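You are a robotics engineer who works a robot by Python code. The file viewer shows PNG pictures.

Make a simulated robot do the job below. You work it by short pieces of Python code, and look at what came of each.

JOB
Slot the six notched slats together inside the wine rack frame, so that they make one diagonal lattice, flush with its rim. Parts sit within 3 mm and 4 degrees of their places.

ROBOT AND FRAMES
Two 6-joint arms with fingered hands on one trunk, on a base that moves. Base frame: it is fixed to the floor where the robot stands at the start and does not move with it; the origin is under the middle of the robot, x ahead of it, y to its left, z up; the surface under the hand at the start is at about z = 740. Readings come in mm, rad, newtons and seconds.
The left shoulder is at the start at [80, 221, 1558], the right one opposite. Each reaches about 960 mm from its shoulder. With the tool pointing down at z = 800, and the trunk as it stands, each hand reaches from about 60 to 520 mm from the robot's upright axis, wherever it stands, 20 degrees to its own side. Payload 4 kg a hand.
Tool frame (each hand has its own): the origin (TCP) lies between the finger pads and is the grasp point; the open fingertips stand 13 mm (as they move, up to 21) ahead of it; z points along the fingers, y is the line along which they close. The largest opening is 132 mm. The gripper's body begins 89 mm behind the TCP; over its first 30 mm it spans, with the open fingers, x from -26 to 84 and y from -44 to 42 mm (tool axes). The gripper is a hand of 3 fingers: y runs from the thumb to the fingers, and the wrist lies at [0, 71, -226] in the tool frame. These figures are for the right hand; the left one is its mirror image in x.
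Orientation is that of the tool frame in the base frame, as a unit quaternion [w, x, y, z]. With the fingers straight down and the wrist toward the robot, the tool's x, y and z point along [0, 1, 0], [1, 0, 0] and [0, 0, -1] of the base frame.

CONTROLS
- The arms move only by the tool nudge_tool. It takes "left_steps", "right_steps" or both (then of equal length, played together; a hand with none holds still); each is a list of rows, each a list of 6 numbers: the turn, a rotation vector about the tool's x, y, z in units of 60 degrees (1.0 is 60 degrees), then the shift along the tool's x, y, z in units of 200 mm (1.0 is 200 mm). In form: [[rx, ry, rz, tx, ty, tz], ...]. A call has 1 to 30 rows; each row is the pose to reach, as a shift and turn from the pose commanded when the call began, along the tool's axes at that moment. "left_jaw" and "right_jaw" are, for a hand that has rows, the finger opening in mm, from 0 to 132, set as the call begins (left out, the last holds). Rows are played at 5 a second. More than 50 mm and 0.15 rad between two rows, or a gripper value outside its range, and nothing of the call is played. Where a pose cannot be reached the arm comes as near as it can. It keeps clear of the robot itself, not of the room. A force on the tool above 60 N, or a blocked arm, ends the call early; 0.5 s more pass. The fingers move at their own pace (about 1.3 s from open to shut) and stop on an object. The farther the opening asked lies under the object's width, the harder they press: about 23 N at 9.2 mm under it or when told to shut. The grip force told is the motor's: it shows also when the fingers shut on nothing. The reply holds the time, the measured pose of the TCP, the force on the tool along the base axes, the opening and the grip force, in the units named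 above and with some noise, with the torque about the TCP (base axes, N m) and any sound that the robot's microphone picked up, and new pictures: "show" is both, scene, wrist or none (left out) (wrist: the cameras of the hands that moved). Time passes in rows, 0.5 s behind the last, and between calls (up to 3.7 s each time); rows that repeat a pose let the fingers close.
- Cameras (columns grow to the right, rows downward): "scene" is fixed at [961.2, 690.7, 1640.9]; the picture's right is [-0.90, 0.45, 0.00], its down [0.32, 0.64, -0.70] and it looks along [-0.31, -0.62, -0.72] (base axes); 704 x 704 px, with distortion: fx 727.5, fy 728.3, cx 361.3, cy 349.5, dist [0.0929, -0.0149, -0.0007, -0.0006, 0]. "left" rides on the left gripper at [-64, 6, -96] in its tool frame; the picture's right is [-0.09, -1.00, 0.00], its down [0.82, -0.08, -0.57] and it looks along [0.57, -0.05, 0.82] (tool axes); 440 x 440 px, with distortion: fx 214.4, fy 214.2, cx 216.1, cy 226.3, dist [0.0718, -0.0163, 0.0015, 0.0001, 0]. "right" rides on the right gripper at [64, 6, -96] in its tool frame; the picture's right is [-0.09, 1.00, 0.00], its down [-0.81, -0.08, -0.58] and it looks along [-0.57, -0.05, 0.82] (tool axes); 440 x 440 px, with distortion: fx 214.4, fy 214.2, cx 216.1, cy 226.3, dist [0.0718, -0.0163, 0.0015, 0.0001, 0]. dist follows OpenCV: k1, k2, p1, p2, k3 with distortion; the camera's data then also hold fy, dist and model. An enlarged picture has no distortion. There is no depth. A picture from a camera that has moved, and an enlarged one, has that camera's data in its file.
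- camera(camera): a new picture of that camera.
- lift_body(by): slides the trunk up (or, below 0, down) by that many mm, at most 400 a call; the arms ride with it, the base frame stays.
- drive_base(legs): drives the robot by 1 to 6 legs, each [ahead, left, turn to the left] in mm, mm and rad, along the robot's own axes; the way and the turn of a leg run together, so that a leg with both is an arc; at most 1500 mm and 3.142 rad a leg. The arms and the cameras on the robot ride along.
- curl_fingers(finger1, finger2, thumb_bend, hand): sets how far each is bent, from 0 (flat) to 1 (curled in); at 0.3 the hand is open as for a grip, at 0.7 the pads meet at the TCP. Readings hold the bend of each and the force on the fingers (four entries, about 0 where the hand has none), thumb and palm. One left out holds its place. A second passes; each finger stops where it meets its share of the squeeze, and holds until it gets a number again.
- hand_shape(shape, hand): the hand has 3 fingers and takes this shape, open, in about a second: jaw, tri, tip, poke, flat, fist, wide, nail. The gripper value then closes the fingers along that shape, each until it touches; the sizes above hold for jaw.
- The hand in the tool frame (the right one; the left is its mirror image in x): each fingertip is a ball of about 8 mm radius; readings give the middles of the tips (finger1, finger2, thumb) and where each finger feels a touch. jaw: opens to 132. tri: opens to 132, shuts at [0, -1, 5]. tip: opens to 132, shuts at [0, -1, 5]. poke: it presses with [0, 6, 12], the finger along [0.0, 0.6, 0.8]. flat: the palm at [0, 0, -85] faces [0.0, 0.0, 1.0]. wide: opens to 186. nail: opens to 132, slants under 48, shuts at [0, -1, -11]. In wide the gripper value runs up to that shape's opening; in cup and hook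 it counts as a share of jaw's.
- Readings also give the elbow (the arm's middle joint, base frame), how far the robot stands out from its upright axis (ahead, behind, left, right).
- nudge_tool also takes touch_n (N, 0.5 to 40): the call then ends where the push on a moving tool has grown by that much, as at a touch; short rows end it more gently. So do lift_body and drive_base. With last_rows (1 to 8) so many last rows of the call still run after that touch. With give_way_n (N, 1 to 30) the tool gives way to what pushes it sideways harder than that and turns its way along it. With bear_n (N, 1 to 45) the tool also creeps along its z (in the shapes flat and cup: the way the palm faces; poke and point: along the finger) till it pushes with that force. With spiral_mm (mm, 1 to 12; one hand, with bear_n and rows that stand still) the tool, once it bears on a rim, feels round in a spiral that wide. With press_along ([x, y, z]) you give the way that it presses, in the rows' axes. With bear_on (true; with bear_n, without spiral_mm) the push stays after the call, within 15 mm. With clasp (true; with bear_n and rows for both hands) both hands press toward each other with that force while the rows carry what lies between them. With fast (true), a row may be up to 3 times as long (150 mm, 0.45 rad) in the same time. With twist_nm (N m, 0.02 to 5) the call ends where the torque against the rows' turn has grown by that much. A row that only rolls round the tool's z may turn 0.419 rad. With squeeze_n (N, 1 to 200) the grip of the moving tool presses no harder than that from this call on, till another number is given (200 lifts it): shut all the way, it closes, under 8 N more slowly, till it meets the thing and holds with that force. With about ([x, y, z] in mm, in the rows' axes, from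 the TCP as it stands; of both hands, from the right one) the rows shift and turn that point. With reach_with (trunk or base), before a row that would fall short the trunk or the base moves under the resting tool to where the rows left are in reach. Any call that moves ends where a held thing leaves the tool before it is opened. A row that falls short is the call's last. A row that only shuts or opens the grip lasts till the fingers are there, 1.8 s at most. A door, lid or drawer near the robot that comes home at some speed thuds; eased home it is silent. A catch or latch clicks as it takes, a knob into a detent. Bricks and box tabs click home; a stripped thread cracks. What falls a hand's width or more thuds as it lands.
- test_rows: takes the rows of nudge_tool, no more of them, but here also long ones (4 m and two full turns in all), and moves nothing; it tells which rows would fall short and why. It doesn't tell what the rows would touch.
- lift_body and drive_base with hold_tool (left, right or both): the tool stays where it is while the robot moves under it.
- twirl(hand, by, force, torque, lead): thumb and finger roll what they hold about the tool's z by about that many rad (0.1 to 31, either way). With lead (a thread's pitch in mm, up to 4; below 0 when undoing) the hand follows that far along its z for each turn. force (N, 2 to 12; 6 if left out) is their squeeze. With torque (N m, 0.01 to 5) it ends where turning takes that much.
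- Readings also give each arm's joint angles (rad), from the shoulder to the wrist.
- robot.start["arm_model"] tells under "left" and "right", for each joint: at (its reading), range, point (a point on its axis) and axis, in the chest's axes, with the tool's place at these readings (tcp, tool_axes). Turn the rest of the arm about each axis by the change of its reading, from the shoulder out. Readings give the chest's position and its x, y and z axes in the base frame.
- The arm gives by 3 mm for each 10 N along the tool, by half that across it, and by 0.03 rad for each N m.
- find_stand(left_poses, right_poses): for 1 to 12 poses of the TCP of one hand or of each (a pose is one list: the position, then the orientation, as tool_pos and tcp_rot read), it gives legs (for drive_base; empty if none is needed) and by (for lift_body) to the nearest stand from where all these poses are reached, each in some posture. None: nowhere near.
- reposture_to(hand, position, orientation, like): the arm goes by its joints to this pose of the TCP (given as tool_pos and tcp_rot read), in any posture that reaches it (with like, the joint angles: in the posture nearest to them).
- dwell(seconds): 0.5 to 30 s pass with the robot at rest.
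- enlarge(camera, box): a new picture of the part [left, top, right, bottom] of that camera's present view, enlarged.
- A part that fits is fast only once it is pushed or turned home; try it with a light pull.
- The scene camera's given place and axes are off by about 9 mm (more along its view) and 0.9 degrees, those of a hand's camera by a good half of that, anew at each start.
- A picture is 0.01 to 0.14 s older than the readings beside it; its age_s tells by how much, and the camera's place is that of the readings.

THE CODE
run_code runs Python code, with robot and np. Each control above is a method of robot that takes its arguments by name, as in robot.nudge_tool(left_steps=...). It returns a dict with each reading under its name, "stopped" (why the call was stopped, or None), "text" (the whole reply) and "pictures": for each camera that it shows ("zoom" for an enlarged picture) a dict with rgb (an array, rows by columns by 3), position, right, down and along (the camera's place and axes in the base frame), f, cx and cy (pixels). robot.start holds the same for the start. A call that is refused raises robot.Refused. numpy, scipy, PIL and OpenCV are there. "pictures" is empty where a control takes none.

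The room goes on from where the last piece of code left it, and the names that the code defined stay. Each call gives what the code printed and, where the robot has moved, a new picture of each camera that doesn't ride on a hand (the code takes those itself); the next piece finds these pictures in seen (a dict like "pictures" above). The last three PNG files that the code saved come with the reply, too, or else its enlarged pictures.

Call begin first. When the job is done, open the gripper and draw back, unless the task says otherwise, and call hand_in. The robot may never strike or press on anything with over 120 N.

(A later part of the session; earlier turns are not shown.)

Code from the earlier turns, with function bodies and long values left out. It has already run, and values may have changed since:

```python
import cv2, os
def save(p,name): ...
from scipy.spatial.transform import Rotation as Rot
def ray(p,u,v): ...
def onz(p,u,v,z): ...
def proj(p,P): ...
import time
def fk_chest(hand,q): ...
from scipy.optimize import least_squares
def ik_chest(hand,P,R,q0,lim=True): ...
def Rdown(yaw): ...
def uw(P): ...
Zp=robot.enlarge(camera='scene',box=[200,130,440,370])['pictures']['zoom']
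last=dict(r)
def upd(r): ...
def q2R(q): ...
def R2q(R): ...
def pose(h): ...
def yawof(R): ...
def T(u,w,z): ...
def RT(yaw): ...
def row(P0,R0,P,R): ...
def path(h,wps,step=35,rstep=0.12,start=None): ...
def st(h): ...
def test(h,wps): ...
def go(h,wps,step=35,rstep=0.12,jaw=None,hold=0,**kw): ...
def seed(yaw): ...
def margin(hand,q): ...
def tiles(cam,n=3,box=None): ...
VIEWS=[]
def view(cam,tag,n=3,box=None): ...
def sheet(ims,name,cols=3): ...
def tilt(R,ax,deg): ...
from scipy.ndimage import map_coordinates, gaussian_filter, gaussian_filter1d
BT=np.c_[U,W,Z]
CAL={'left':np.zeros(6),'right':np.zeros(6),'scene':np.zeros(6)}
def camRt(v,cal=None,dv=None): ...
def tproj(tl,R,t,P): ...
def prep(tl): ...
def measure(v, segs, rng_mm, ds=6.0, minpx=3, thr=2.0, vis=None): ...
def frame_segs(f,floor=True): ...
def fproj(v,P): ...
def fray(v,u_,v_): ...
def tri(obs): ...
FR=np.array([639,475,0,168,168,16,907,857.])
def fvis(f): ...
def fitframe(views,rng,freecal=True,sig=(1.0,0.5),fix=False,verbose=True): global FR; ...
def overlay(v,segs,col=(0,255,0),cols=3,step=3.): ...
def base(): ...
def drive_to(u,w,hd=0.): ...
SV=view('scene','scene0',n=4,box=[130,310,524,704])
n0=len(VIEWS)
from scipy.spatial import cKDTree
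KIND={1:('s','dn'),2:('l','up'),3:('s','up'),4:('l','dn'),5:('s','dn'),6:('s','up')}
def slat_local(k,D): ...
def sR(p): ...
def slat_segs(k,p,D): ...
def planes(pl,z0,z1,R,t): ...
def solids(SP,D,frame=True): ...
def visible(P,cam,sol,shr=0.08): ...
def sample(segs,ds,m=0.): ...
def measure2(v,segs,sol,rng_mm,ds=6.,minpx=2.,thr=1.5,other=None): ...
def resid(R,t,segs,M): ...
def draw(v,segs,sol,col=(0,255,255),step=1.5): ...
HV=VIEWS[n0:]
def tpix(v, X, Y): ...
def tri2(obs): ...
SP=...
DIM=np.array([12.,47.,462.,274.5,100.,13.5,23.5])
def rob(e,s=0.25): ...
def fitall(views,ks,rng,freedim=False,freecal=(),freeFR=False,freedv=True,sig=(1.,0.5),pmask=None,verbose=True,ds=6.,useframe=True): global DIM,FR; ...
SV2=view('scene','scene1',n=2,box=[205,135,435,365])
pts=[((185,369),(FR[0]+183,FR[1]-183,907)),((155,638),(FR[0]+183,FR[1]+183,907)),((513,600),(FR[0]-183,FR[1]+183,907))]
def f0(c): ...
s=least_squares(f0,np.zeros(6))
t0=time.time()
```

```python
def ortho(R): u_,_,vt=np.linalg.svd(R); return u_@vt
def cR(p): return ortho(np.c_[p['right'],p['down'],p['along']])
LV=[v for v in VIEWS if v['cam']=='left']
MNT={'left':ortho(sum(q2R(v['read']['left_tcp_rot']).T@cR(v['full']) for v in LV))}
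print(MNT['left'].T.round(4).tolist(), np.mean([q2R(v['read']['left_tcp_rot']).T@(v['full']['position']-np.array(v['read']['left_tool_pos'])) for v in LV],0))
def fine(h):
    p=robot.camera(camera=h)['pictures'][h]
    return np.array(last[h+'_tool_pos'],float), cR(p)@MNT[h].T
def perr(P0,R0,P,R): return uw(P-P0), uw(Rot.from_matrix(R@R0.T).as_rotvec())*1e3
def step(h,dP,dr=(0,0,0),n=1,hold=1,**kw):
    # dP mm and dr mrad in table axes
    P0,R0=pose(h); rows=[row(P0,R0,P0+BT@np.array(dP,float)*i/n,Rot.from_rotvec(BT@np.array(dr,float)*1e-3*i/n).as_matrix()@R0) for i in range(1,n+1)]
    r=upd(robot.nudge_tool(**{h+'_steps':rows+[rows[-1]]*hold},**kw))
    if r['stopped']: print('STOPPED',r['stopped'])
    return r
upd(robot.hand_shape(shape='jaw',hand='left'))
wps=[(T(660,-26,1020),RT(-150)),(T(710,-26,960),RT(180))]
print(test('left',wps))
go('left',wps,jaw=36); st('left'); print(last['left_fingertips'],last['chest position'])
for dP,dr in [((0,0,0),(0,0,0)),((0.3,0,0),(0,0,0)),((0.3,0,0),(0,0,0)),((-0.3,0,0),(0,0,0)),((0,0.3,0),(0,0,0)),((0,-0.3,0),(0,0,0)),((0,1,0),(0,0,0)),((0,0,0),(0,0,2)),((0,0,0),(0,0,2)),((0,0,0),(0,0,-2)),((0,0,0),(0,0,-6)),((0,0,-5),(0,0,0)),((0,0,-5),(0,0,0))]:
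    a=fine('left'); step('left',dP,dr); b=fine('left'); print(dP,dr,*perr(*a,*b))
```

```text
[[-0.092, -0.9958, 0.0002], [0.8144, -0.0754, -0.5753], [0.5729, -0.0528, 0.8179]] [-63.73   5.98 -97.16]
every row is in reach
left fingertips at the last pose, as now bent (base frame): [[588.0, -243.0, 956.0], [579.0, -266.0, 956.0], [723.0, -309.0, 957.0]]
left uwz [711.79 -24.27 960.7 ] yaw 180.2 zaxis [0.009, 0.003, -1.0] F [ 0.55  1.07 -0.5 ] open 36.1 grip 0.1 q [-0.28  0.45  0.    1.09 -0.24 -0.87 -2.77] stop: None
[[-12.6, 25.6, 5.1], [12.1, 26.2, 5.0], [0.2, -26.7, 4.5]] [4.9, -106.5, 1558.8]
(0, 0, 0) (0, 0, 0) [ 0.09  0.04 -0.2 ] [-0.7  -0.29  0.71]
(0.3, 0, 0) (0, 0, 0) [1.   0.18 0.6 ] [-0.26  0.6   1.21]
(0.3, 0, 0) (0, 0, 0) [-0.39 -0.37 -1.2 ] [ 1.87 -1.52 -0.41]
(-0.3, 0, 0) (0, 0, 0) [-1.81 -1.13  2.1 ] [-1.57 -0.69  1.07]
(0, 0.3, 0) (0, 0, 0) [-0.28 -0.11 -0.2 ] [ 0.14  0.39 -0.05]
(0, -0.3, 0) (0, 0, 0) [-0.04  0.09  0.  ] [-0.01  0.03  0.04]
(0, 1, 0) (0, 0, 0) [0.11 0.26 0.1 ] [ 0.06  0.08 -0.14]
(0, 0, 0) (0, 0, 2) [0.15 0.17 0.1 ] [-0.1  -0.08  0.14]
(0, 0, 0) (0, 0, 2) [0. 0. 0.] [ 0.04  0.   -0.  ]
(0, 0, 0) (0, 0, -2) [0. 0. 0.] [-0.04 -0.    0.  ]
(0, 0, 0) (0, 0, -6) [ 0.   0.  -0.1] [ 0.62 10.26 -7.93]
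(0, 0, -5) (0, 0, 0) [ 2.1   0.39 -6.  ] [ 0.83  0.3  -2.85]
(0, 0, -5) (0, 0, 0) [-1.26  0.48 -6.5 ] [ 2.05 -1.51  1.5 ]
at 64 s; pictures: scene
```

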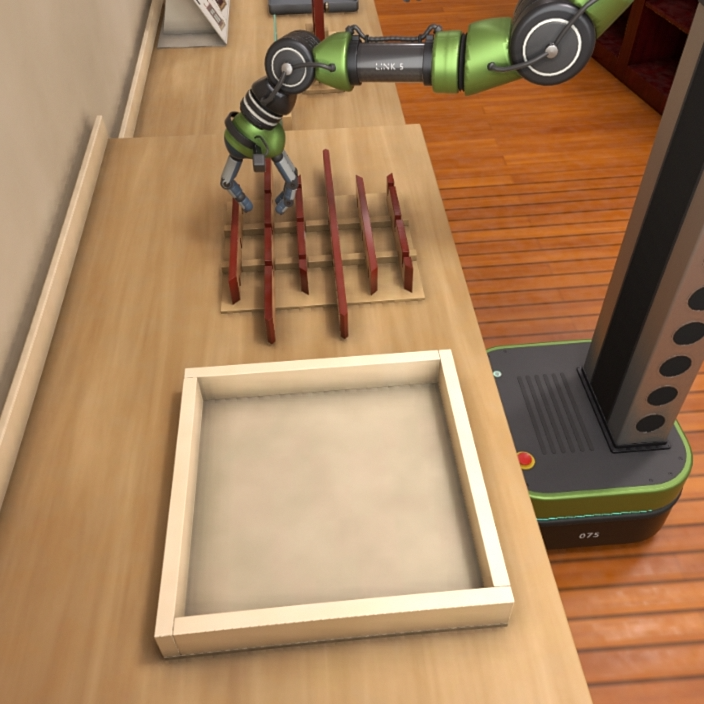

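```python
MP={'left':np.array([-63.73,5.98,-97.16])}
def fine2(h):
    p=robot.camera(camera=h)['pictures'][h]; R=cR(p)@MNT[h].T
    return np.array(p['position'])-R@MP[h], R
step('left',(0,0,20))
a=fine2('left'); cum=np.zeros(6)
def log(tag):
    b=fine2('left'); e=perr(*a,*b); print(tag,'cmd',cum,'got',e[0],e[1],'| rd',uw(np.array(last['left_tool_pos'])-a[0]),last['left_joint angles'],last['chest position'],last['clock'])
for i in range(4): upd(robot.dwell(seconds=1)); log('dw')
for dP,dr in [((0,0,0),(0,0,0))]*2+[((0.5,0,0),(0,0,0))]*4+[((-0.5,0,0),(0,0,0))]*4+[((0,0.5,0),(0,0,0))]*4+[((0,0,0),(0,0,3))]*5:
    step('left',dP,dr,hold=4); cum+=np.r_[dP,dr]; log('st')
```

```text
dw cmd [0. 0. 0. 0. 0. 0.] got [ 0.08 -0.15 -0.01] [0.04 0.92 0.  ] | rd [-1.83 -0.47  0.49] [-0.279, 0.452, 0.0, 1.117, -0.223, -0.902, -2.796] [4.9, -106.6, 1558.8] 65.4
dw cmd [0. 0. 0. 0. 0. 0.] got [-0.01 -0.18 -0.01] [0.05 0.87 0.  ] | rd [-1.83 -0.47  0.49] [-0.279, 0.452, 0.0, 1.117, -0.223, -0.902, -2.796] [4.9, -106.5, 1558.8] 66.4
dw cmd [0. 0. 0. 0. 0. 0.] got [-0.05 -0.09 -0.01] [0.04 0.92 0.  ] | rd [-1.83 -0.47  0.49] [-0.279, 0.452, 0.0, 1.117, -0.223, -0.902, -2.796] [4.9, -106.5, 1558.8] 67.4
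dw cmd [0. 0. 0. 0. 0. 0.] got [-0.05 -0.09 -0.01] [0.04 0.92 0.  ] | rd [-1.83 -0.47  0.49] [-0.279, 0.452, 0.0, 1.117, -0.223, -0.902, -2.796] [4.9, -106.5, 1558.8] 68.4
st cmd [0. 0. 0. 0. 0. 0.] got [-0.01 -0.19 -0.  ] [-0.03  0.85  0.01] | rd [-1.83 -0.47  0.49] [-0.279, 0.452, 0.0, 1.117, -0.223, -0.902, -2.794] [4.9, -106.5, 1558.8] 69.5
st cmd [0. 0. 0. 0. 0. 0.] got [ 0.08 -0.15 -0.01] [0.01 0.87 0.  ] | rd [-1.83 -0.47  0.49] [-0.279, 0.452, 0.0, 1.117, -0.223, -0.902, -2.796] [4.9, -106.5, 1558.8] 70.6
st cmd [0.5 0.  0.  0.  0.  0. ] got [ 0.34 -1.64 -1.59] [-0.11 -0.66  1.04] | rd [-1.09 -0.18 -0.51] [-0.279, 0.454, 0.0, 1.112, -0.225, -0.899, -2.793] [4.9, -106.5, 1558.8] 71.7
st cmd [1. 0. 0. 0. 0. 0.] got [ 0.3  -1.54 -1.59] [-0.07 -0.6   1.04] | rd [-1.09 -0.18 -0.51] [-0.279, 0.454, 0.0, 1.112, -0.225, -0.899, -2.793] [4.9, -106.5, 1558.8] 72.8
st cmd [1.5 0.  0.  0.  0.  0. ] got [ 0.3  -1.54 -1.59] [-0.07 -0.6   1.04] | rd [-1.09 -0.18 -0.51] [-0.279, 0.454, 0.0, 1.112, -0.225, -0.899, -2.793] [4.9, -106.5, 1558.8] 73.9
st cmd [2. 0. 0. 0. 0. 0.] got [ 1.14 -1.34  0.04] [-0.66 -0.3  -0.52] | rd [ 1.36 -0.41 -0.71] [-0.279, 0.457, 0.0, 1.107, -0.223, -0.897, -2.794] [4.9, -106.5, 1558.8] 75.0
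st cmd [1.5 0.  0.  0.  0.  0. ] got [-0.08 -2.08 -1.05] [-0.78 -0.75  0.57] | rd [-0.34 -1.29 -0.91] [-0.281, 0.454, 0.0, 1.112, -0.225, -0.899, -2.793] [4.9, -106.6, 1558.8] 76.1
st cmd [1. 0. 0. 0. 0. 0.] got [-0.42 -1.92 -0.68] [-0.35 -0.    0.45] | rd [-0.91 -1.19 -0.51] [-0.281, 0.452, 0.0, 1.115, -0.225, -0.902, -2.793] [4.9, -106.6, 1558.8] 77.2
st cmd [0.5 0.  0.  0.  0.  0. ] got [-0.33 -1.88  0.02] [-0.27 -0.17  0.06] | rd [-1.01 -2.3  -0.01] [-0.283, 0.45, 0.0, 1.121, -0.225, -0.904, -2.793] [4.9, -106.5, 1558.8] 78.3
st cmd [0. 0. 0. 0. 0. 0.] got [-0.06 -1.45  0.12] [-0.24 -0.18  0.13] | rd [-0.75 -1.88  0.09] [-0.281, 0.45, 0.0, 1.121, -0.225, -0.904, -2.793] [4.9, -106.5, 1558.8] 79.4
st cmd [0.  0.5 0.  0.  0.  0. ] got [-1.02 -1.28 -1.7 ] [0.04 0.13 1.61] | rd [-1.6  -1.35  1.09] [-0.281, 0.452, 0.0, 1.117, -0.225, -0.901, -2.793] [4.9, -106.5, 1558.8] 80.5
st cmd [0. 1. 0. 0. 0. 0.] got [-1.02 -1.28 -1.7 ] [-0.01  0.17  1.58] | rd [-1.69 -1.38  1.09] [-0.281, 0.452, 0.0, 1.117, -0.225, -0.901, -2.793] [4.9, -106.5, 1558.8] 81.6
st cmd [0.  1.5 0.  0.  0.  0. ] got [-0.75 -0.86 -1.5 ] [-0.03  0.06  1.62] | rd [-1.43 -0.96  1.29] [-0.279, 0.452, 0.0, 1.117, -0.223, -0.901, -2.794] [4.9, -106.5, 1558.8] 82.7
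st cmd [0. 2. 0. 0. 0. 0.] got [ 1.17 -0.76 -0.58] [-0.3  -0.14  0.12] | rd [-0.73  0.28 -0.41] [-0.278, 0.452, 0.0, 1.117, -0.222, -0.901, -2.798] [4.9, -106.6, 1558.8] 83.8
st cmd [0. 2. 0. 0. 0. 3.] got [ 1.16 -0.77 -0.58] [-0.31 -0.1   0.09] | rd [-0.69  0.18 -0.41] [-0.278, 0.452, 0.0, 1.117, -0.222, -0.901, -2.798] [4.9, -106.5, 1558.8] 84.9
st cmd [0. 2. 0. 0. 0. 6.] got [-1.12 -0.43 -0.43] [-7.01 -4.41  5.71] | rd [-0.79  0.15 -0.91] [-0.276, 0.447, 0.0, 1.121, -0.222, -0.897, -2.789] [4.9, -106.6, 1558.8] 86.0
st cmd [0. 2. 0. 0. 0. 9.] got [-1.7  -0.18  0.6 ] [-4.57 -2.13 14.97] | rd [-3.06 -0.63 -0.31] [-0.279, 0.445, 0.0, 1.124, -0.23, -0.902, -2.777] [4.9, -106.5, 1558.8] 87.1
st cmd [ 0.  2.  0.  0.  0. 12.] got [ 0.06 -1.14 -0.44] [-5.19 -4.4  15.11] | rd [-1.69 -0.85  0.29] [-0.279, 0.447, 0.0, 1.124, -0.232, -0.902, -2.775] [4.9, -106.5, 1558.8] 88.2
st cmd [ 0.  2.  0.  0.  0. 15.] got [ 0.06 -1.14 -0.54] [-5.19 -4.4  15.11] | rd [-1.72 -0.75  0.29] [-0.279, 0.447, 0.0, 1.124, -0.232, -0.902, -2.775] [4.9, -106.5, 1558.8] 89.3
at 89 s; pictures: scene
```

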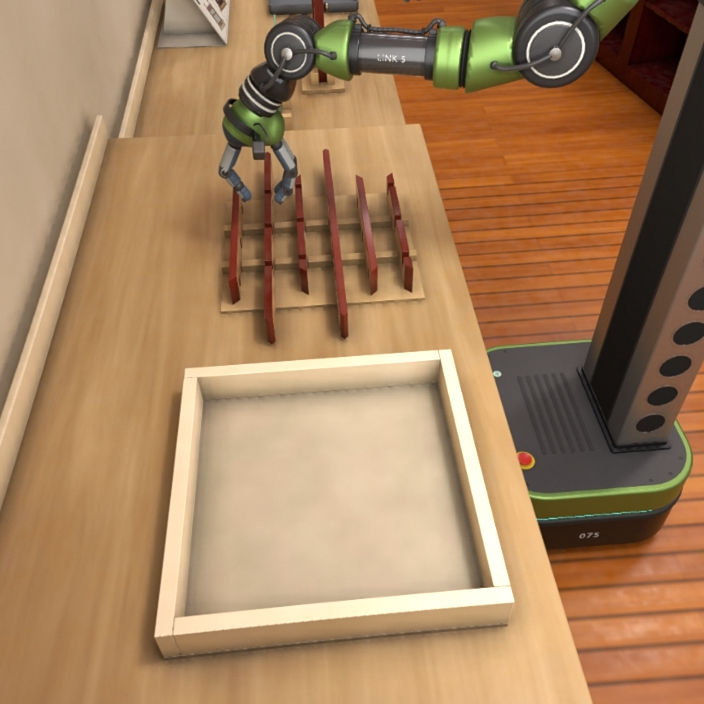

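```python
def snap(cam,n=3,box=None,tag=''):
    p=robot.camera(camera=cam)['pictures'][cam]
    return dict(cam=cam,tag=tag,full=p,tiles=tiles(cam,n,box),read=dict(last))
def localize(v,ks=None,rngs=(3,1.0),ds=8.):
    ks=list(SP) if ks is None else ks
    sol=solids(SP,DIM); sg=np.vstack([slat_segs(k,SP[k],DIM) for k in ks]+[np.array(frame_segs(FR,False))])
    v.setdefault('dv',np.zeros(6))
    for rng in rngs:
        M=measure2(v,sg,sol,rng,ds=ds)
        def fun(d):
            R,t=camRt(v,None,d); return np.r_[rob(resid(R,t,sg,M),max(0.25,rng/5))*0.5*np.clip(M[:,5]/10,0.3,1),d/np.repeat((2.,1.5),3)]
        v['dv']=least_squares(fun,v['dv']).x
    R,t=camRt(v); v['mad']=np.median(np.abs(resid(R,t,sg,M))); v['n']=len(M); return v
def toolpose(v):
    # true tool pose in table axes from a localized hand-camera view
    h=v['cam']; R,t=camRt(v); c=CAL[h]; Rn=R@Rot.from_rotvec(c[:3]*1e-3).as_matrix().T; tn=t-Rn@c[3:]
    Rt=Rn@MNT[h].T; return tn-Rt@MP[h],Rt
def vp(): 
    v=localize(snap('left',2)); return toolpose(v)+(v,)
a=vp(); print(a[0],a[2]['dv'],a[2]['mad'],a[2]['n']); cum=np.zeros(6)
for dP,dr in [((0,0,0),(0,0,0))]*1+[((0.5,0,0),(0,0,0))]*4+[((-0.5,0,0),(0,0,0))]*4+[((0,0.5,0),(0,0,0))]*4+[((0,0,0),(0,0,-3))]*6+[((0,0,-2),(0,0,0))]*3:
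    step('left',dP,dr,hold=2); cum+=np.r_[dP,dr]; b=vp()
    print('cmd',cum,'true',b[0]-a[0],Rot.from_matrix(b[1]@a[1].T).as_rotvec()*1e3,'dv',b[2]['dv'])
sheet([t['rgb'] for t in b[2]['tiles']],'a.png',2)
```

```text
[711.82 -23.56 971.46] [-1.93 -0.37  0.47 -1.36  0.92  0.58] 0.17553232999128454 446
cmd [0. 0. 0. 0. 0. 0.] true [0.   0.   0.01] [-0.07 -0.05  0.04] dv [-2.   -0.42  0.52 -1.37  0.93  0.59]
cmd [0.5 0.  0.  0.  0.  0. ] true [ 0.46  0.94 -0.66] [-0.3  -0.11 -0.01] dv [-1.53 -0.51  0.96 -0.37 -0.04 -0.3 ]
cmd [1. 0. 0. 0. 0. 0.] true [ 0.72  1.43 -1.06] [-0.24  0.17 -0.1 ] dv [-1.48 -0.46  0.94 -0.34  0.02 -0.3 ]
cmd [1.5 0.  0.  0.  0.  0. ] true [ 0.9   0.99 -1.04] [-0.23 -0.02 -0.07] dv [-1.58 -0.55  0.93 -0.36  0.04 -0.28]
cmd [2. 0. 0. 0. 0. 0.] true [ 1.21  1.29 -0.93] [-0.18  0.59 -0.13] dv [-1.65 -1.4   1.68  0.3   0.99  1.35]
cmd [1.5 0.  0.  0.  0.  0. ] true [ 0.92  1.5  -0.65] [-0.22  0.25 -0.26] dv [-1.71 -1.31  1.61  0.32  0.9   1.22]
cmd [1. 0. 0. 0. 0. 0.] true [0.64 1.2  0.62] [-0.33 -0.18  0.15] dv [-0.93  0.01 -0.91 -1.21  1.12 -0.43]
cmd [0.5 0.  0.  0.  0.  0. ] true [0.57 1.28 0.63] [-0.38 -0.24  0.14] dv [-0.99 -0.04 -0.92 -1.26  1.11 -0.42]
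cmd [0. 0. 0. 0. 0. 0.] true [0.6  1.27 0.67] [-0.39 -0.28  0.13] dv [-0.94 -0.04 -0.89 -1.23  1.1  -0.49]
cmd [0.  0.5 0.  0.  0.  0. ] true [-0.12  1.75  0.83] [-0.17  0.31  0.02] dv [-1.41 -1.13  0.85 -0.4   1.38 -0.6 ]
cmd [0. 1. 0. 0. 0. 0.] true [ 0.11  2.28 -0.02] [-0.82  0.18 -0.14] dv [-0.45 -0.36  2.55 -0.92  0.09  0.5 ]
cmd [0.  1.5 0.  0.  0.  0. ] true [-0.39  2.55  0.06] [-0.26  0.81 -0.1 ] dv [-1.38 -2.27 -0.73 -0.1   0.57 -0.37]
cmd [0. 2. 0. 0. 0. 0.] true [-0.45  3.23 -0.65] [-0.74  0.22 -0.02] dv [-0.49 -1.08 -0.    0.27  0.31 -0.92]
cmd [ 0.  2.  0.  0.  0. -3.] true [-0.22  3.13 -0.18] [-0.71  0.16  0.09] dv [-0.5  -1.18 -0.01  0.19  0.41 -0.95]
cmd [ 0.  2.  0.  0.  0. -6.] true [-0.18  2.94 -0.16] [-0.7   0.22  0.02] dv [-0.41 -1.12  0.04  0.17  0.41 -0.93]
cmd [ 0.  2.  0.  0.  0. -9.] true [ 0.1   3.37 -0.92] [ 0.99  0.92 -8.68] dv [-2.12 -0.49 -0.36 -0.4  -0.17 -0.37]
cmd [  0.   2.   0.   0.   0. -12.] true [-0.56  3.06 -0.81] [ 0.12  1.31 -8.64] dv [-1.06 -1.27  0.72  0.23 -0.02 -0.51]
cmd [  0.   2.   0.   0.   0. -15.] true [-0.6   3.43  0.34] [ 0.41  1.3  -8.8 ] dv [-0.81 -0.3   0.76 -0.13  1.17  0.25]
cmd [  0.   2.   0.   0.   0. -18.] true [-0.24  4.04  0.36] [  1.18   2.41 -17.39] dv [-1.03 -0.79  0.29  0.08  1.34  0.23]
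cmd [  0.   2.  -2.   0.   0. -18.] true [ 0.04  3.52 -1.3 ] [  1.19   2.07 -17.69] dv [-0.78 -0.13  0.12 -0.25  1.23  1.26]
cmd [  0.   2.  -4.   0.   0. -18.] true [ 0.3   4.01 -3.26] [  1.12   3.28 -17.63] dv [-0.49 -1.47  0.67  0.17  1.1   0.8 ]
cmd [  0.   2.  -6.   0.   0. -18.] true [ 0.33  3.42 -5.13] [  1.75   3.03 -17.67] dv [-1.78 -0.78  0.44  0.14  0.53 -0.22]
at 106 s; pictures: scene, a.png
```

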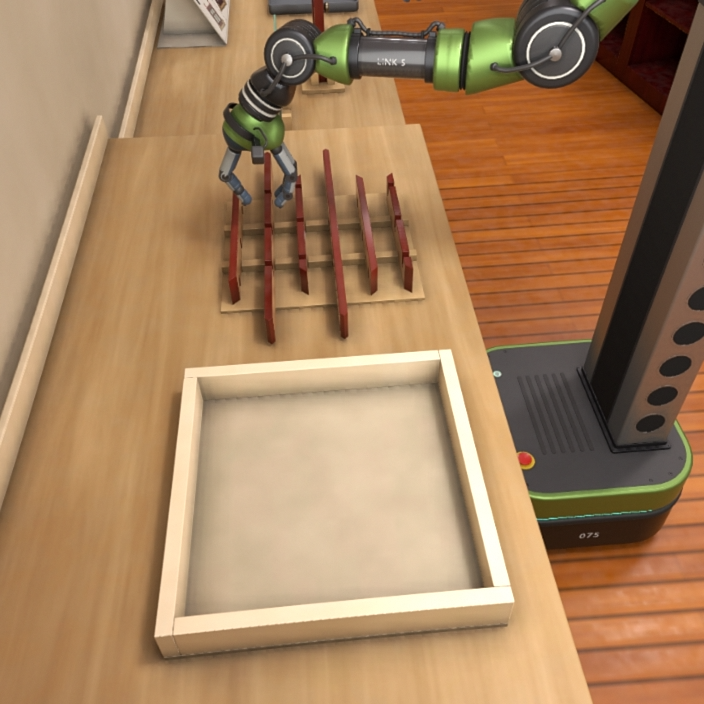

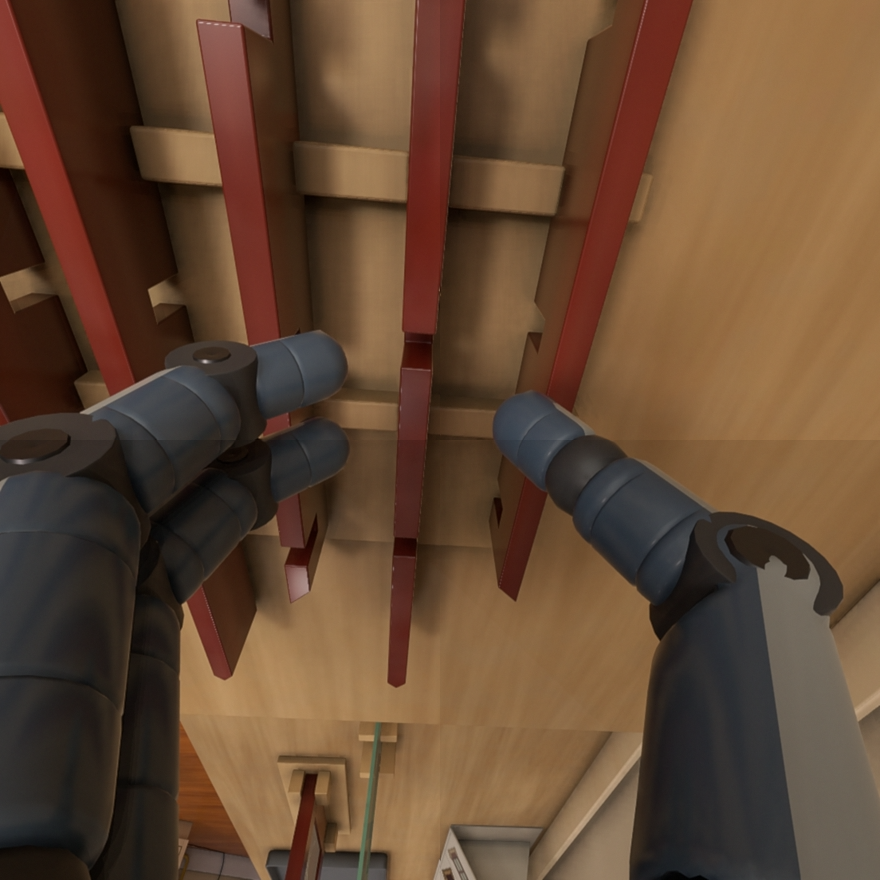

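```python
def planeview(v,O,ex,ey,xr,yr,res=4.):
    # resample a view onto the plane O + x*ex + y*ey (table axes); y runs down the picture
    R,t=camRt(v); xs=np.arange(xr[0],xr[1],1/res); ys=np.arange(yr[0],yr[1],1/res); X,Y=np.meshgrid(xs,ys)
    P=(np.array(O)+X[...,None]*np.array(ex)+Y[...,None]*np.array(ey)).reshape(-1,3); im=np.zeros(X.shape+(3,),np.uint8)
    for tl in v['tiles']:
        x,d=tproj(tl,R,t,P); N=tl['rgb'].shape[0]; m=((d>5)&(x.min(1)>=0)&(x.max(1)<=N-1)).reshape(X.shape)
        w_=cv2.remap(np.asarray(tl['rgb']),x[:,0].reshape(X.shape).astype(np.float32),x[:,1].reshape(X.shape).astype(np.float32),cv2.INTER_LINEAR); im[m]=w_[m]
    return im
def grid(im,xr,yr,res,stp=10):
    im=im.copy(); ov=im.copy()
    for x in range(int(np.ceil(xr[0]/stp))*stp,int(xr[1]),stp): cv2.line(ov,(int((x-xr[0])*res),0),(int((x-xr[0])*res),im.shape[0]),(0,255,255) if x else (255,255,0),1)
    for y in range(int(np.ceil(yr[0]/stp))*stp,int(yr[1]),stp): cv2.line(ov,(0,int((y-yr[0])*res)),(im.shape[1],int((y-yr[0])*res)),(0,255,255) if y else (255,255,0),1)
    return cv2.addWeighted(ov,0.45,im,0.55,0)
ims=[]
for shape,jw in (('jaw',26),('jaw',12),('tri',12),('tip',12)):
    upd(robot.hand_shape(shape=shape,hand='left')) if last['left_shape']!=shape else None
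    step('left',(0,0,0),hold=7,left_jaw=jw); Pt,Rt,_=vp()
    print(shape,jw,last['left_opening'],last['left_fingertips'],last['left_bend'],Pt)
    sv=snap('scene',1,[200,110,320,230])
    ims.append(grid(planeview(sv,Pt,Rt[:,1],Rt[:,2],(-80,80),(-90,30),4),(-80,80),(-90,30),4))
upd(robot.hand_shape(shape='jaw',hand='left'))
sheet(ims,'a.png',2)
```

```text
jaw 26 25.9 [[-12.4, 21.2, 4.9], [11.9, 21.2, 4.6], [-0.2, -21.9, 4.2]] [0.62, 0.62, 0.62] [712.19 -20.16 966.41]
jaw 12 12.0 [[-12.9, 14.3, 5.0], [11.8, 13.5, 5.2], [0.2, -15.6, 3.7]] [0.67, 0.66, 0.66] [712.17 -20.19 966.42]
tri 12 12.6 [[-11.5, 14.4, 4.7], [12.4, 14.7, 4.8], [0.6, -15.3, 3.9]] [0.66, 0.66, 0.66] [712.17 -20.18 966.42]
tip 12 13.1 [[-12.1, 14.3, 5.3], [12.3, 14.3, 5.2], [-0.2, -15.2, 3.8]] [0.67, 0.67, 0.66] [712.16 -20.2  966.41]
at 121 s; pictures: scene, a.png
```

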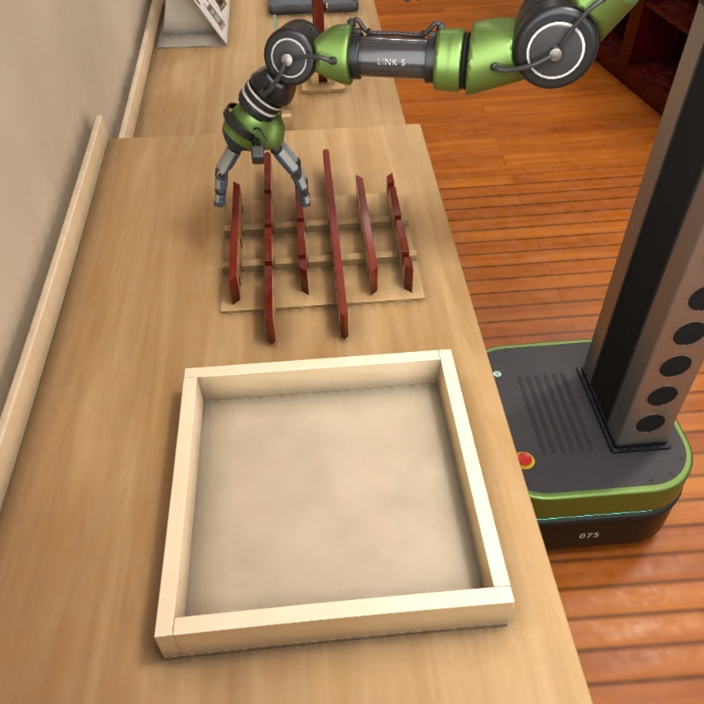

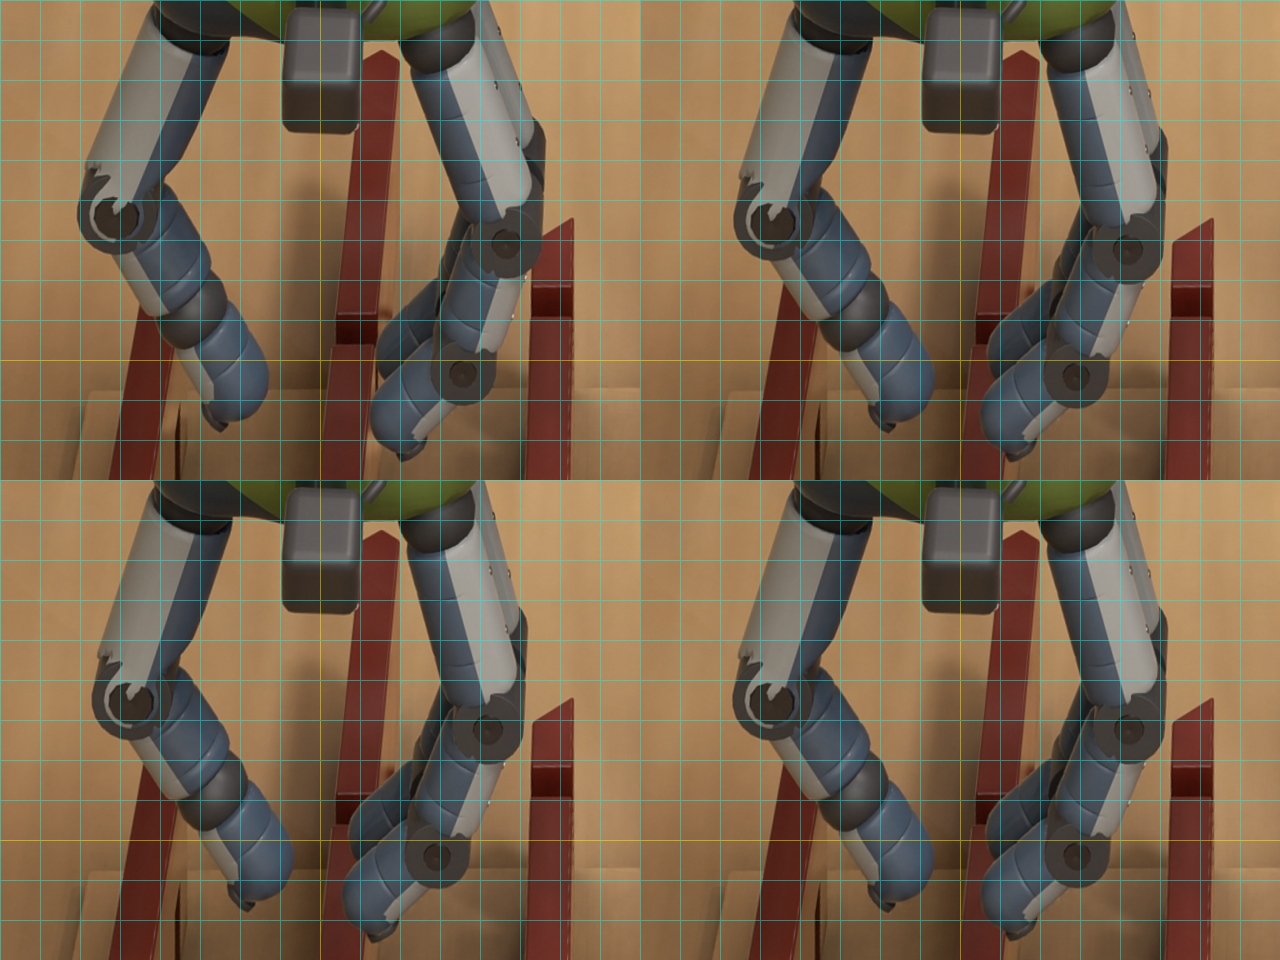

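```python
def Rt_(yaw): return Rdown(yaw)   # in table axes
def corr(h,dP,dr,exc=30.,up=0.,**kw):
    # swing out and come back to the corrected pose (table axes, mm and mrad)
    P0,R0=pose(h); P1=P0+BT@np.array(dP,float); R1=Rot.from_rotvec(BT@np.array(dr,float)*1e-3).as_matrix()@R0
    Re=Rot.from_rotvec([0,0,exc*1e-3]).as_matrix()@R1
    rows=[row(P0,R0,P1+[0,0,up],Re)]*2+[row(P0,R0,P1,R1)]*4
    r=upd(robot.nudge_tool(**{h+'_steps':rows},**kw))
    if r['stopped']: print('STOPPED',r['stopped'])
    return r
def err(Pt,Rt,Pg,Rg): return Pg-Pt,Rot.from_matrix(Rg@Rt.T).as_rotvec()*1e3
step('left',(0,0,0),hold=7,left_jaw=26)
Pg=np.array([SP[2][0],SP[2][1],960.]); Rg=Rt_(180)
corr('left',(0,0,0),(0,0,0))
for i in range(7):
    Pt,Rt,v=vp(); e,er=err(Pt,Rt,Pg,Rg); print(i,e,er)
    if i<6: corr('left',e,er)
for by in (-15,-15,10):
    r=upd(robot.lift_body(by=by)); Pt,Rt,v=vp(); print(by,*err(Pt,Rt,Pg,Rg),last['chest position'],last['left_joint angles'])
```

```text
0 [-1.96 -6.11 -5.96] [0.62 7.28 7.03]
1 [1.25 1.34 0.91] [-2.23 -3.48  2.49]
2 [-0.26 -0.33 -0.32] [ 5.99  2.78 -4.07]
3 [-1.11 -0.06 -0.13] [-5.19 -7.79 -2.2 ]
4 [-0.19 -0.13  0.94] [3.57 1.34 1.8 ]
5 [ 0.47 -0.53 -0.61] [ 1.17 -0.13  2.89]
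6 [-0.19 -0.08  0.11] [ 1.47  6.04 -3.57]
-15 [-0.73  0.45 14.65] [ 1.51  4.89 -3.54] [5.9, -107.2, 1544.7] [-0.284, 0.449, 0.0, 1.087, -0.241, -0.866, -2.763]
-15 [-0.88 -0.09 29.54] [ 0.64  5.19 -3.46] [5.3, -108.1, 1529.4] [-0.283, 0.449, 0.0, 1.087, -0.239, -0.864, -2.765]
10 [ 0.02  0.65 19.96] [ 0.25  5.87 -3.62] [6.0, -106.6, 1535.5] [-0.284, 0.445, 0.0, 1.1, -0.239, -0.874, -2.766]
at 136 s; pictures: scene, 528_zoom.png, 529_zoom.png, 530_zoom.png
```

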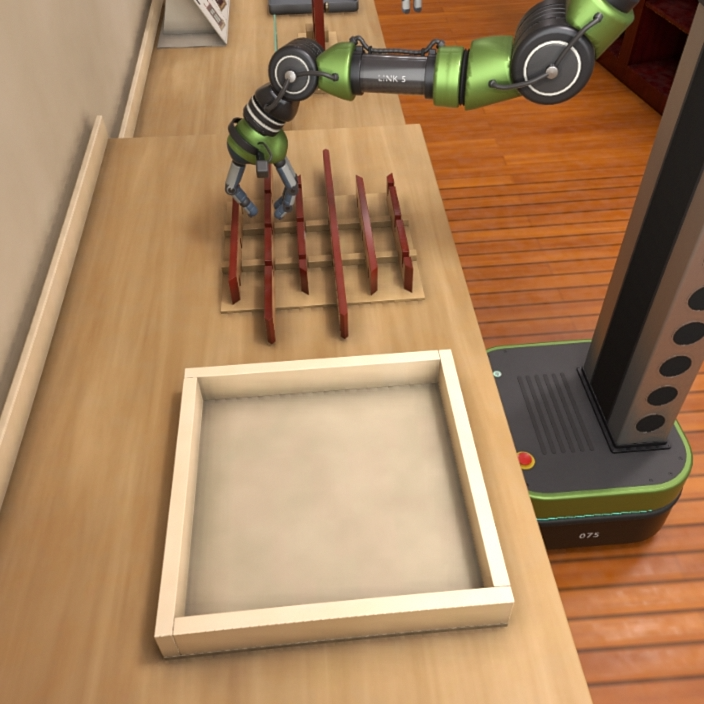

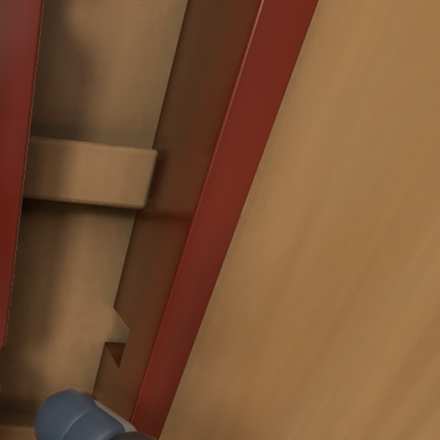

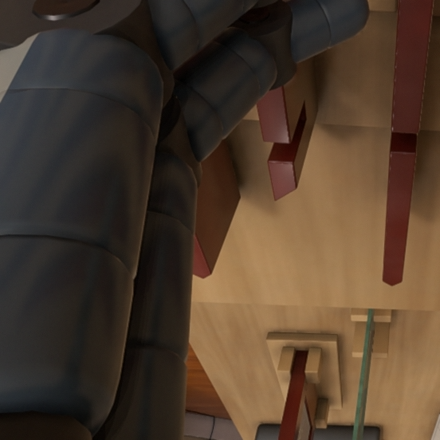

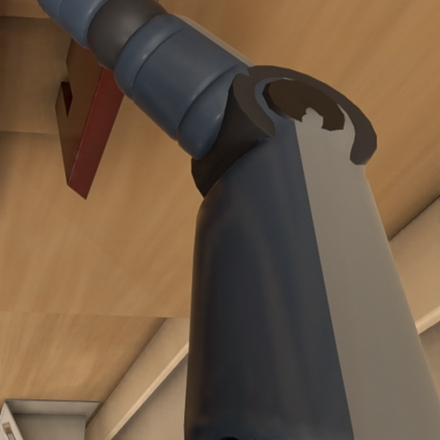

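```python
step('left',(0,0,15))
a=vp(); LOG=[]
def lg(tag):
    b=vp(); e=BT@(b[0]-a[0]); er=BT@Rot.from_matrix(b[1]@a[1].T).as_rotvec()*1e3; LOG.append((tag,e,er)); print(tag,e,er,last['left_joint angles'])
for i in range(4): corr('left',(0,0,0),(0,0,0)); lg('same')
for i in range(3): corr('left',(0,0,0),(0,0,0),exc=0,up=10); lg('up-same')
for i in range(12): step('left',BT.T@[0.25,0,0],hold=2); lg('x%.2f'%(0.25*(i+1)))
for i in range(12): step('left',BT.T@[0,0.25,0],hold=2); lg('y%.2f'%(0.25*(i+1)))
for i in range(10): step('left',(0,0,0),BT.T@[2,0,0],hold=2); lg('rx%.0f'%(2*(i+1)))
sheet([np.zeros((8,8,3))],'a.png',1)
```

```text
same [ 0.21 -0.99  0.71] [ 2.44  0.61 -1.96] [-0.284, 0.443, 0.0, 1.147, -0.229, -0.92, -2.782]
same [ 0.77 -0.6   0.85] [ 2.81  2.21 -4.79] [-0.284, 0.445, 0.0, 1.145, -0.227, -0.922, -2.787]
same [0.44 0.02 1.32] [ 5.8   3.82 -3.  ] [-0.284, 0.445, 0.0, 1.147, -0.229, -0.925, -2.787]
same [-0.22 -0.6   1.03] [ 5.1  -0.   -1.87] [-0.286, 0.442, 0.0, 1.15, -0.234, -0.923, -2.782]
up-same [-1.64  0.48  1.73] [ 5.3   0.09 -1.99] [-0.286, 0.436, 0.0, 1.162, -0.232, -0.929, -2.784]
up-same [-0.91  1.14  2.13] [ 5.46 -0.   -1.91] [-0.284, 0.436, 0.0, 1.162, -0.23, -0.929, -2.786]
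up-same [-0.71  1.35  3.11] [ 4.79  0.51 -1.88] [-0.284, 0.436, 0.0, 1.166, -0.23, -0.932, -2.787]
x0.25 [-0.95  0.72  2.3 ] [ 5.59  0.14 -2.25] [-0.286, 0.436, 0.0, 1.161, -0.232, -0.929, -2.786]
x0.50 [0.41 0.03 1.81] [ 4.83 -0.07 -1.99] [-0.284, 0.442, 0.0, 1.152, -0.232, -0.925, -2.784]
x0.75 [1.01 0.76 1.14] [ 4.5  -0.24 -1.71] [-0.283, 0.443, 0.0, 1.148, -0.23, -0.922, -2.786]
x1.00 [0.05 0.42 1.34] [ 5.28 -0.15 -2.15] [-0.284, 0.44, 0.0, 1.154, -0.232, -0.923, -2.784]
x1.25 [1.2  0.31 1.34] [ 5.54  0.5  -2.03] [-0.284, 0.443, 0.0, 1.148, -0.23, -0.923, -2.786]
x1.50 [ 0.71 -0.24  1.54] [ 5.23  0.13 -2.19] [-0.284, 0.443, 0.0, 1.148, -0.232, -0.923, -2.784]
x1.75 [1.08 0.11 1.66] [ 5.48  0.25 -2.11] [-0.284, 0.443, 0.0, 1.148, -0.232, -0.923, -2.784]
x2.00 [2.19 0.1  0.77] [ 5.41  0.08 -1.93] [-0.283, 0.447, 0.0, 1.141, -0.23, -0.92, -2.786]
x2.25 [ 2.3  -0.02  0.93] [ 5.03 -0.38 -2.09] [-0.283, 0.447, 0.0, 1.141, -0.23, -0.918, -2.786]
x2.50 [ 2.25 -0.    0.91] [ 5.07 -0.37 -2.05] [-0.283, 0.447, 0.0, 1.141, -0.23, -0.918, -2.786]
x2.75 [ 2.26 -0.    0.93] [ 5.06 -0.39 -2.04] [-0.283, 0.447, 0.0, 1.141, -0.23, -0.918, -2.786]
x3.00 [ 2.26 -0.01  0.93] [ 5.09 -0.42 -2.05] [-0.283, 0.447, 0.0, 1.141, -0.23, -0.918, -2.786]
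y0.25 [ 2.26 -0.01  0.93] [ 5.05 -0.4  -2.04] [-0.283, 0.447, 0.0, 1.141, -0.23, -0.918, -2.786]
y0.50 [ 2.26 -0.    0.93] [ 5.02 -0.37 -2.04] [-0.283, 0.447, 0.0, 1.141, -0.23, -0.918, -2.786]
y0.75 [2.26 0.01 0.93] [ 5.09 -0.43 -2.02] [-0.283, 0.447, 0.0, 1.141, -0.23, -0.918, -2.786]
y1.00 [2.27 0.01 0.93] [ 5.08 -0.45 -2.02] [-0.283, 0.447, 0.0, 1.141, -0.23, -0.918, -2.786]
y1.25 [1.99 0.73 0.3 ] [ 5.69  0.26 -2.05] [-0.283, 0.445, 0.0, 1.143, -0.23, -0.918, -2.786]
y1.50 [2.51 1.18 0.63] [ 5.44 -0.54 -1.81] [-0.281, 0.445, 0.0, 1.141, -0.23, -0.918, -2.787]
y1.75 [2.9  1.56 0.8 ] [ 5.39 -0.47 -1.84] [-0.279, 0.447, 0.0, 1.143, -0.229, -0.918, -2.789]
y2.00 [2.93 1.51 0.88] [ 5.21 -0.65 -1.82] [-0.279, 0.447, 0.0, 1.143, -0.229, -0.918, -2.789]
y2.25 [2.89 1.51 0.83] [ 5.34 -0.58 -1.85] [-0.279, 0.447, 0.0, 1.143, -0.229, -0.918, -2.789]
y2.50 [3.35 1.93 0.9 ] [ 5.03  0.45 -1.95] [-0.279, 0.447, 0.0, 1.143, -0.229, -0.918, -2.789]
y2.75 [2.97 2.96 0.43] [ 4.93  0.45 -1.96] [-0.278, 0.443, 0.0, 1.145, -0.227, -0.918, -2.791]
y3.00 [2.62 3.76 0.65] [ 4.8  -0.05 -2.09] [-0.278, 0.442, 0.0, 1.15, -0.227, -0.92, -2.793]
rx2 [2.42 3.14 0.73] [ 5.25  0.15 -1.95] [-0.278, 0.442, 0.0, 1.15, -0.227, -0.92, -2.791]
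rx4 [2.51 3.14 0.82] [ 5.11 -0.   -1.97] [-0.278, 0.442, 0.0, 1.15, -0.227, -0.92, -2.791]
rx6 [2.48 3.16 0.77] [ 5.21  0.02 -1.96] [-0.278, 0.442, 0.0, 1.15, -0.227, -0.92, -2.791]
rx8 [2.83 3.57 0.91] [13.41 -3.08 -1.86] [-0.281, 0.443, 0.0, 1.147, -0.237, -0.923, -2.789]
rx10 [2.68 2.93 1.04] [14.27 -3.13 -1.97] [-0.283, 0.445, 0.0, 1.145, -0.239, -0.923, -2.787]
rx12 [2.72 2.96 1.1 ] [14.   -3.28 -1.88] [-0.283, 0.445, 0.0, 1.145, -0.239, -0.923, -2.787]
rx14 [2.71 2.98 1.06] [14.09 -3.08 -1.94] [-0.283, 0.445, 0.0, 1.145, -0.239, -0.923, -2.787]
rx16 [2.01 3.87 0.16] [18.    5.33 -1.89] [-0.281, 0.449, 0.0, 1.14, -0.236, -0.93, -2.791]
rx18 [1.78 2.68 0.46] [19.01  6.27 -2.27] [-0.283, 0.45, 0.0, 1.138, -0.237, -0.93, -2.789]
rx20 [2.01 3.09 0.64] [27.58  2.34 -2.03] [-0.286, 0.452, 0.0, 1.134, -0.248, -0.934, -2.786]
at 170 s; pictures: scene, a.png
```

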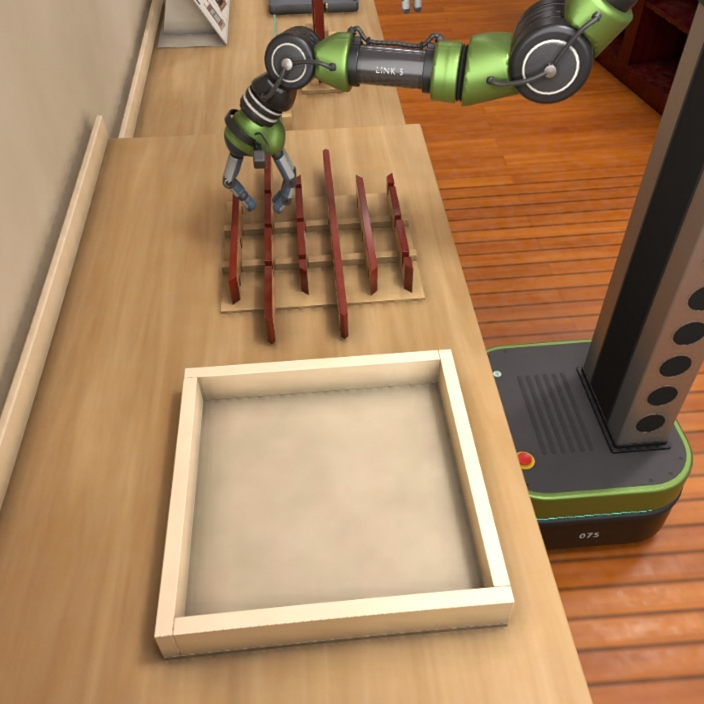

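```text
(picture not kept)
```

```python
def align(getpose,Pg,Rg,tp=(0.5,0.5,1.0),tr=(6,6,4),n=12,h='left',exc=20.,verbose=True):
    for i in range(n):
        Pt,Rt=getpose()[:2]; e,er=err(Pt,Rt,Pg,Rg)
        if verbose: print(' ',i,e,er)
        okr=(np.abs(er)<tr).all(); okp=(np.abs(e)<tp).all()
        if okr and okp: return True
        if i==n-1: break
        r=step(h,e,n=int(np.linalg.norm(e)/20)+1,hold=2) if okr else corr(h,e,er,exc=exc)
        if r['stopped']: return False
    return False
align(vp,np.array([SP[2][0],SP[2][1],925.]),Rt_(180))
r=step('left',(0,0,-28),n=7,touch_n=4); st('left')
Pt,Rt,v=vp(); print(Pt,err(Pt,Rt,np.array([SP[2][0],SP[2][1],896.5]),Rt_(180)),v['mad'],last['left_finger forces'])
sheet([t['rgb'] for t in v['tiles']],'a.png',2)
save(robot.enlarge(camera='scene',box=[210,170,330,290])['pictures']['zoom'],'b.png')
```

```text
0 [ -0.82  -3.64 -29.72] [-24.    -6.03  -1.77]
  1 [-0.28 -0.06  0.1 ] [-0.32  2.69 -0.52]
left uwz [709.78 -27.09 898.2 ] yaw 179.9 zaxis [0.001, 0.002, -1.0] F [0.11 0.26 0.9 ] open 24.9 grip 0.1 q [-0.28  0.48  0.    0.91 -0.27 -0.73 -2.72] stop: None
[710.73 -26.62 897.24] (array([-0.61,  0.88, -0.74]), array([ 0.02,  2.24, -0.1 ])) 0.17810427200661394 [0.1, 0.1, 0.1, 0.0, 0.0, 0.1]
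at 173 s; pictures: scene, a.png, b.png
```

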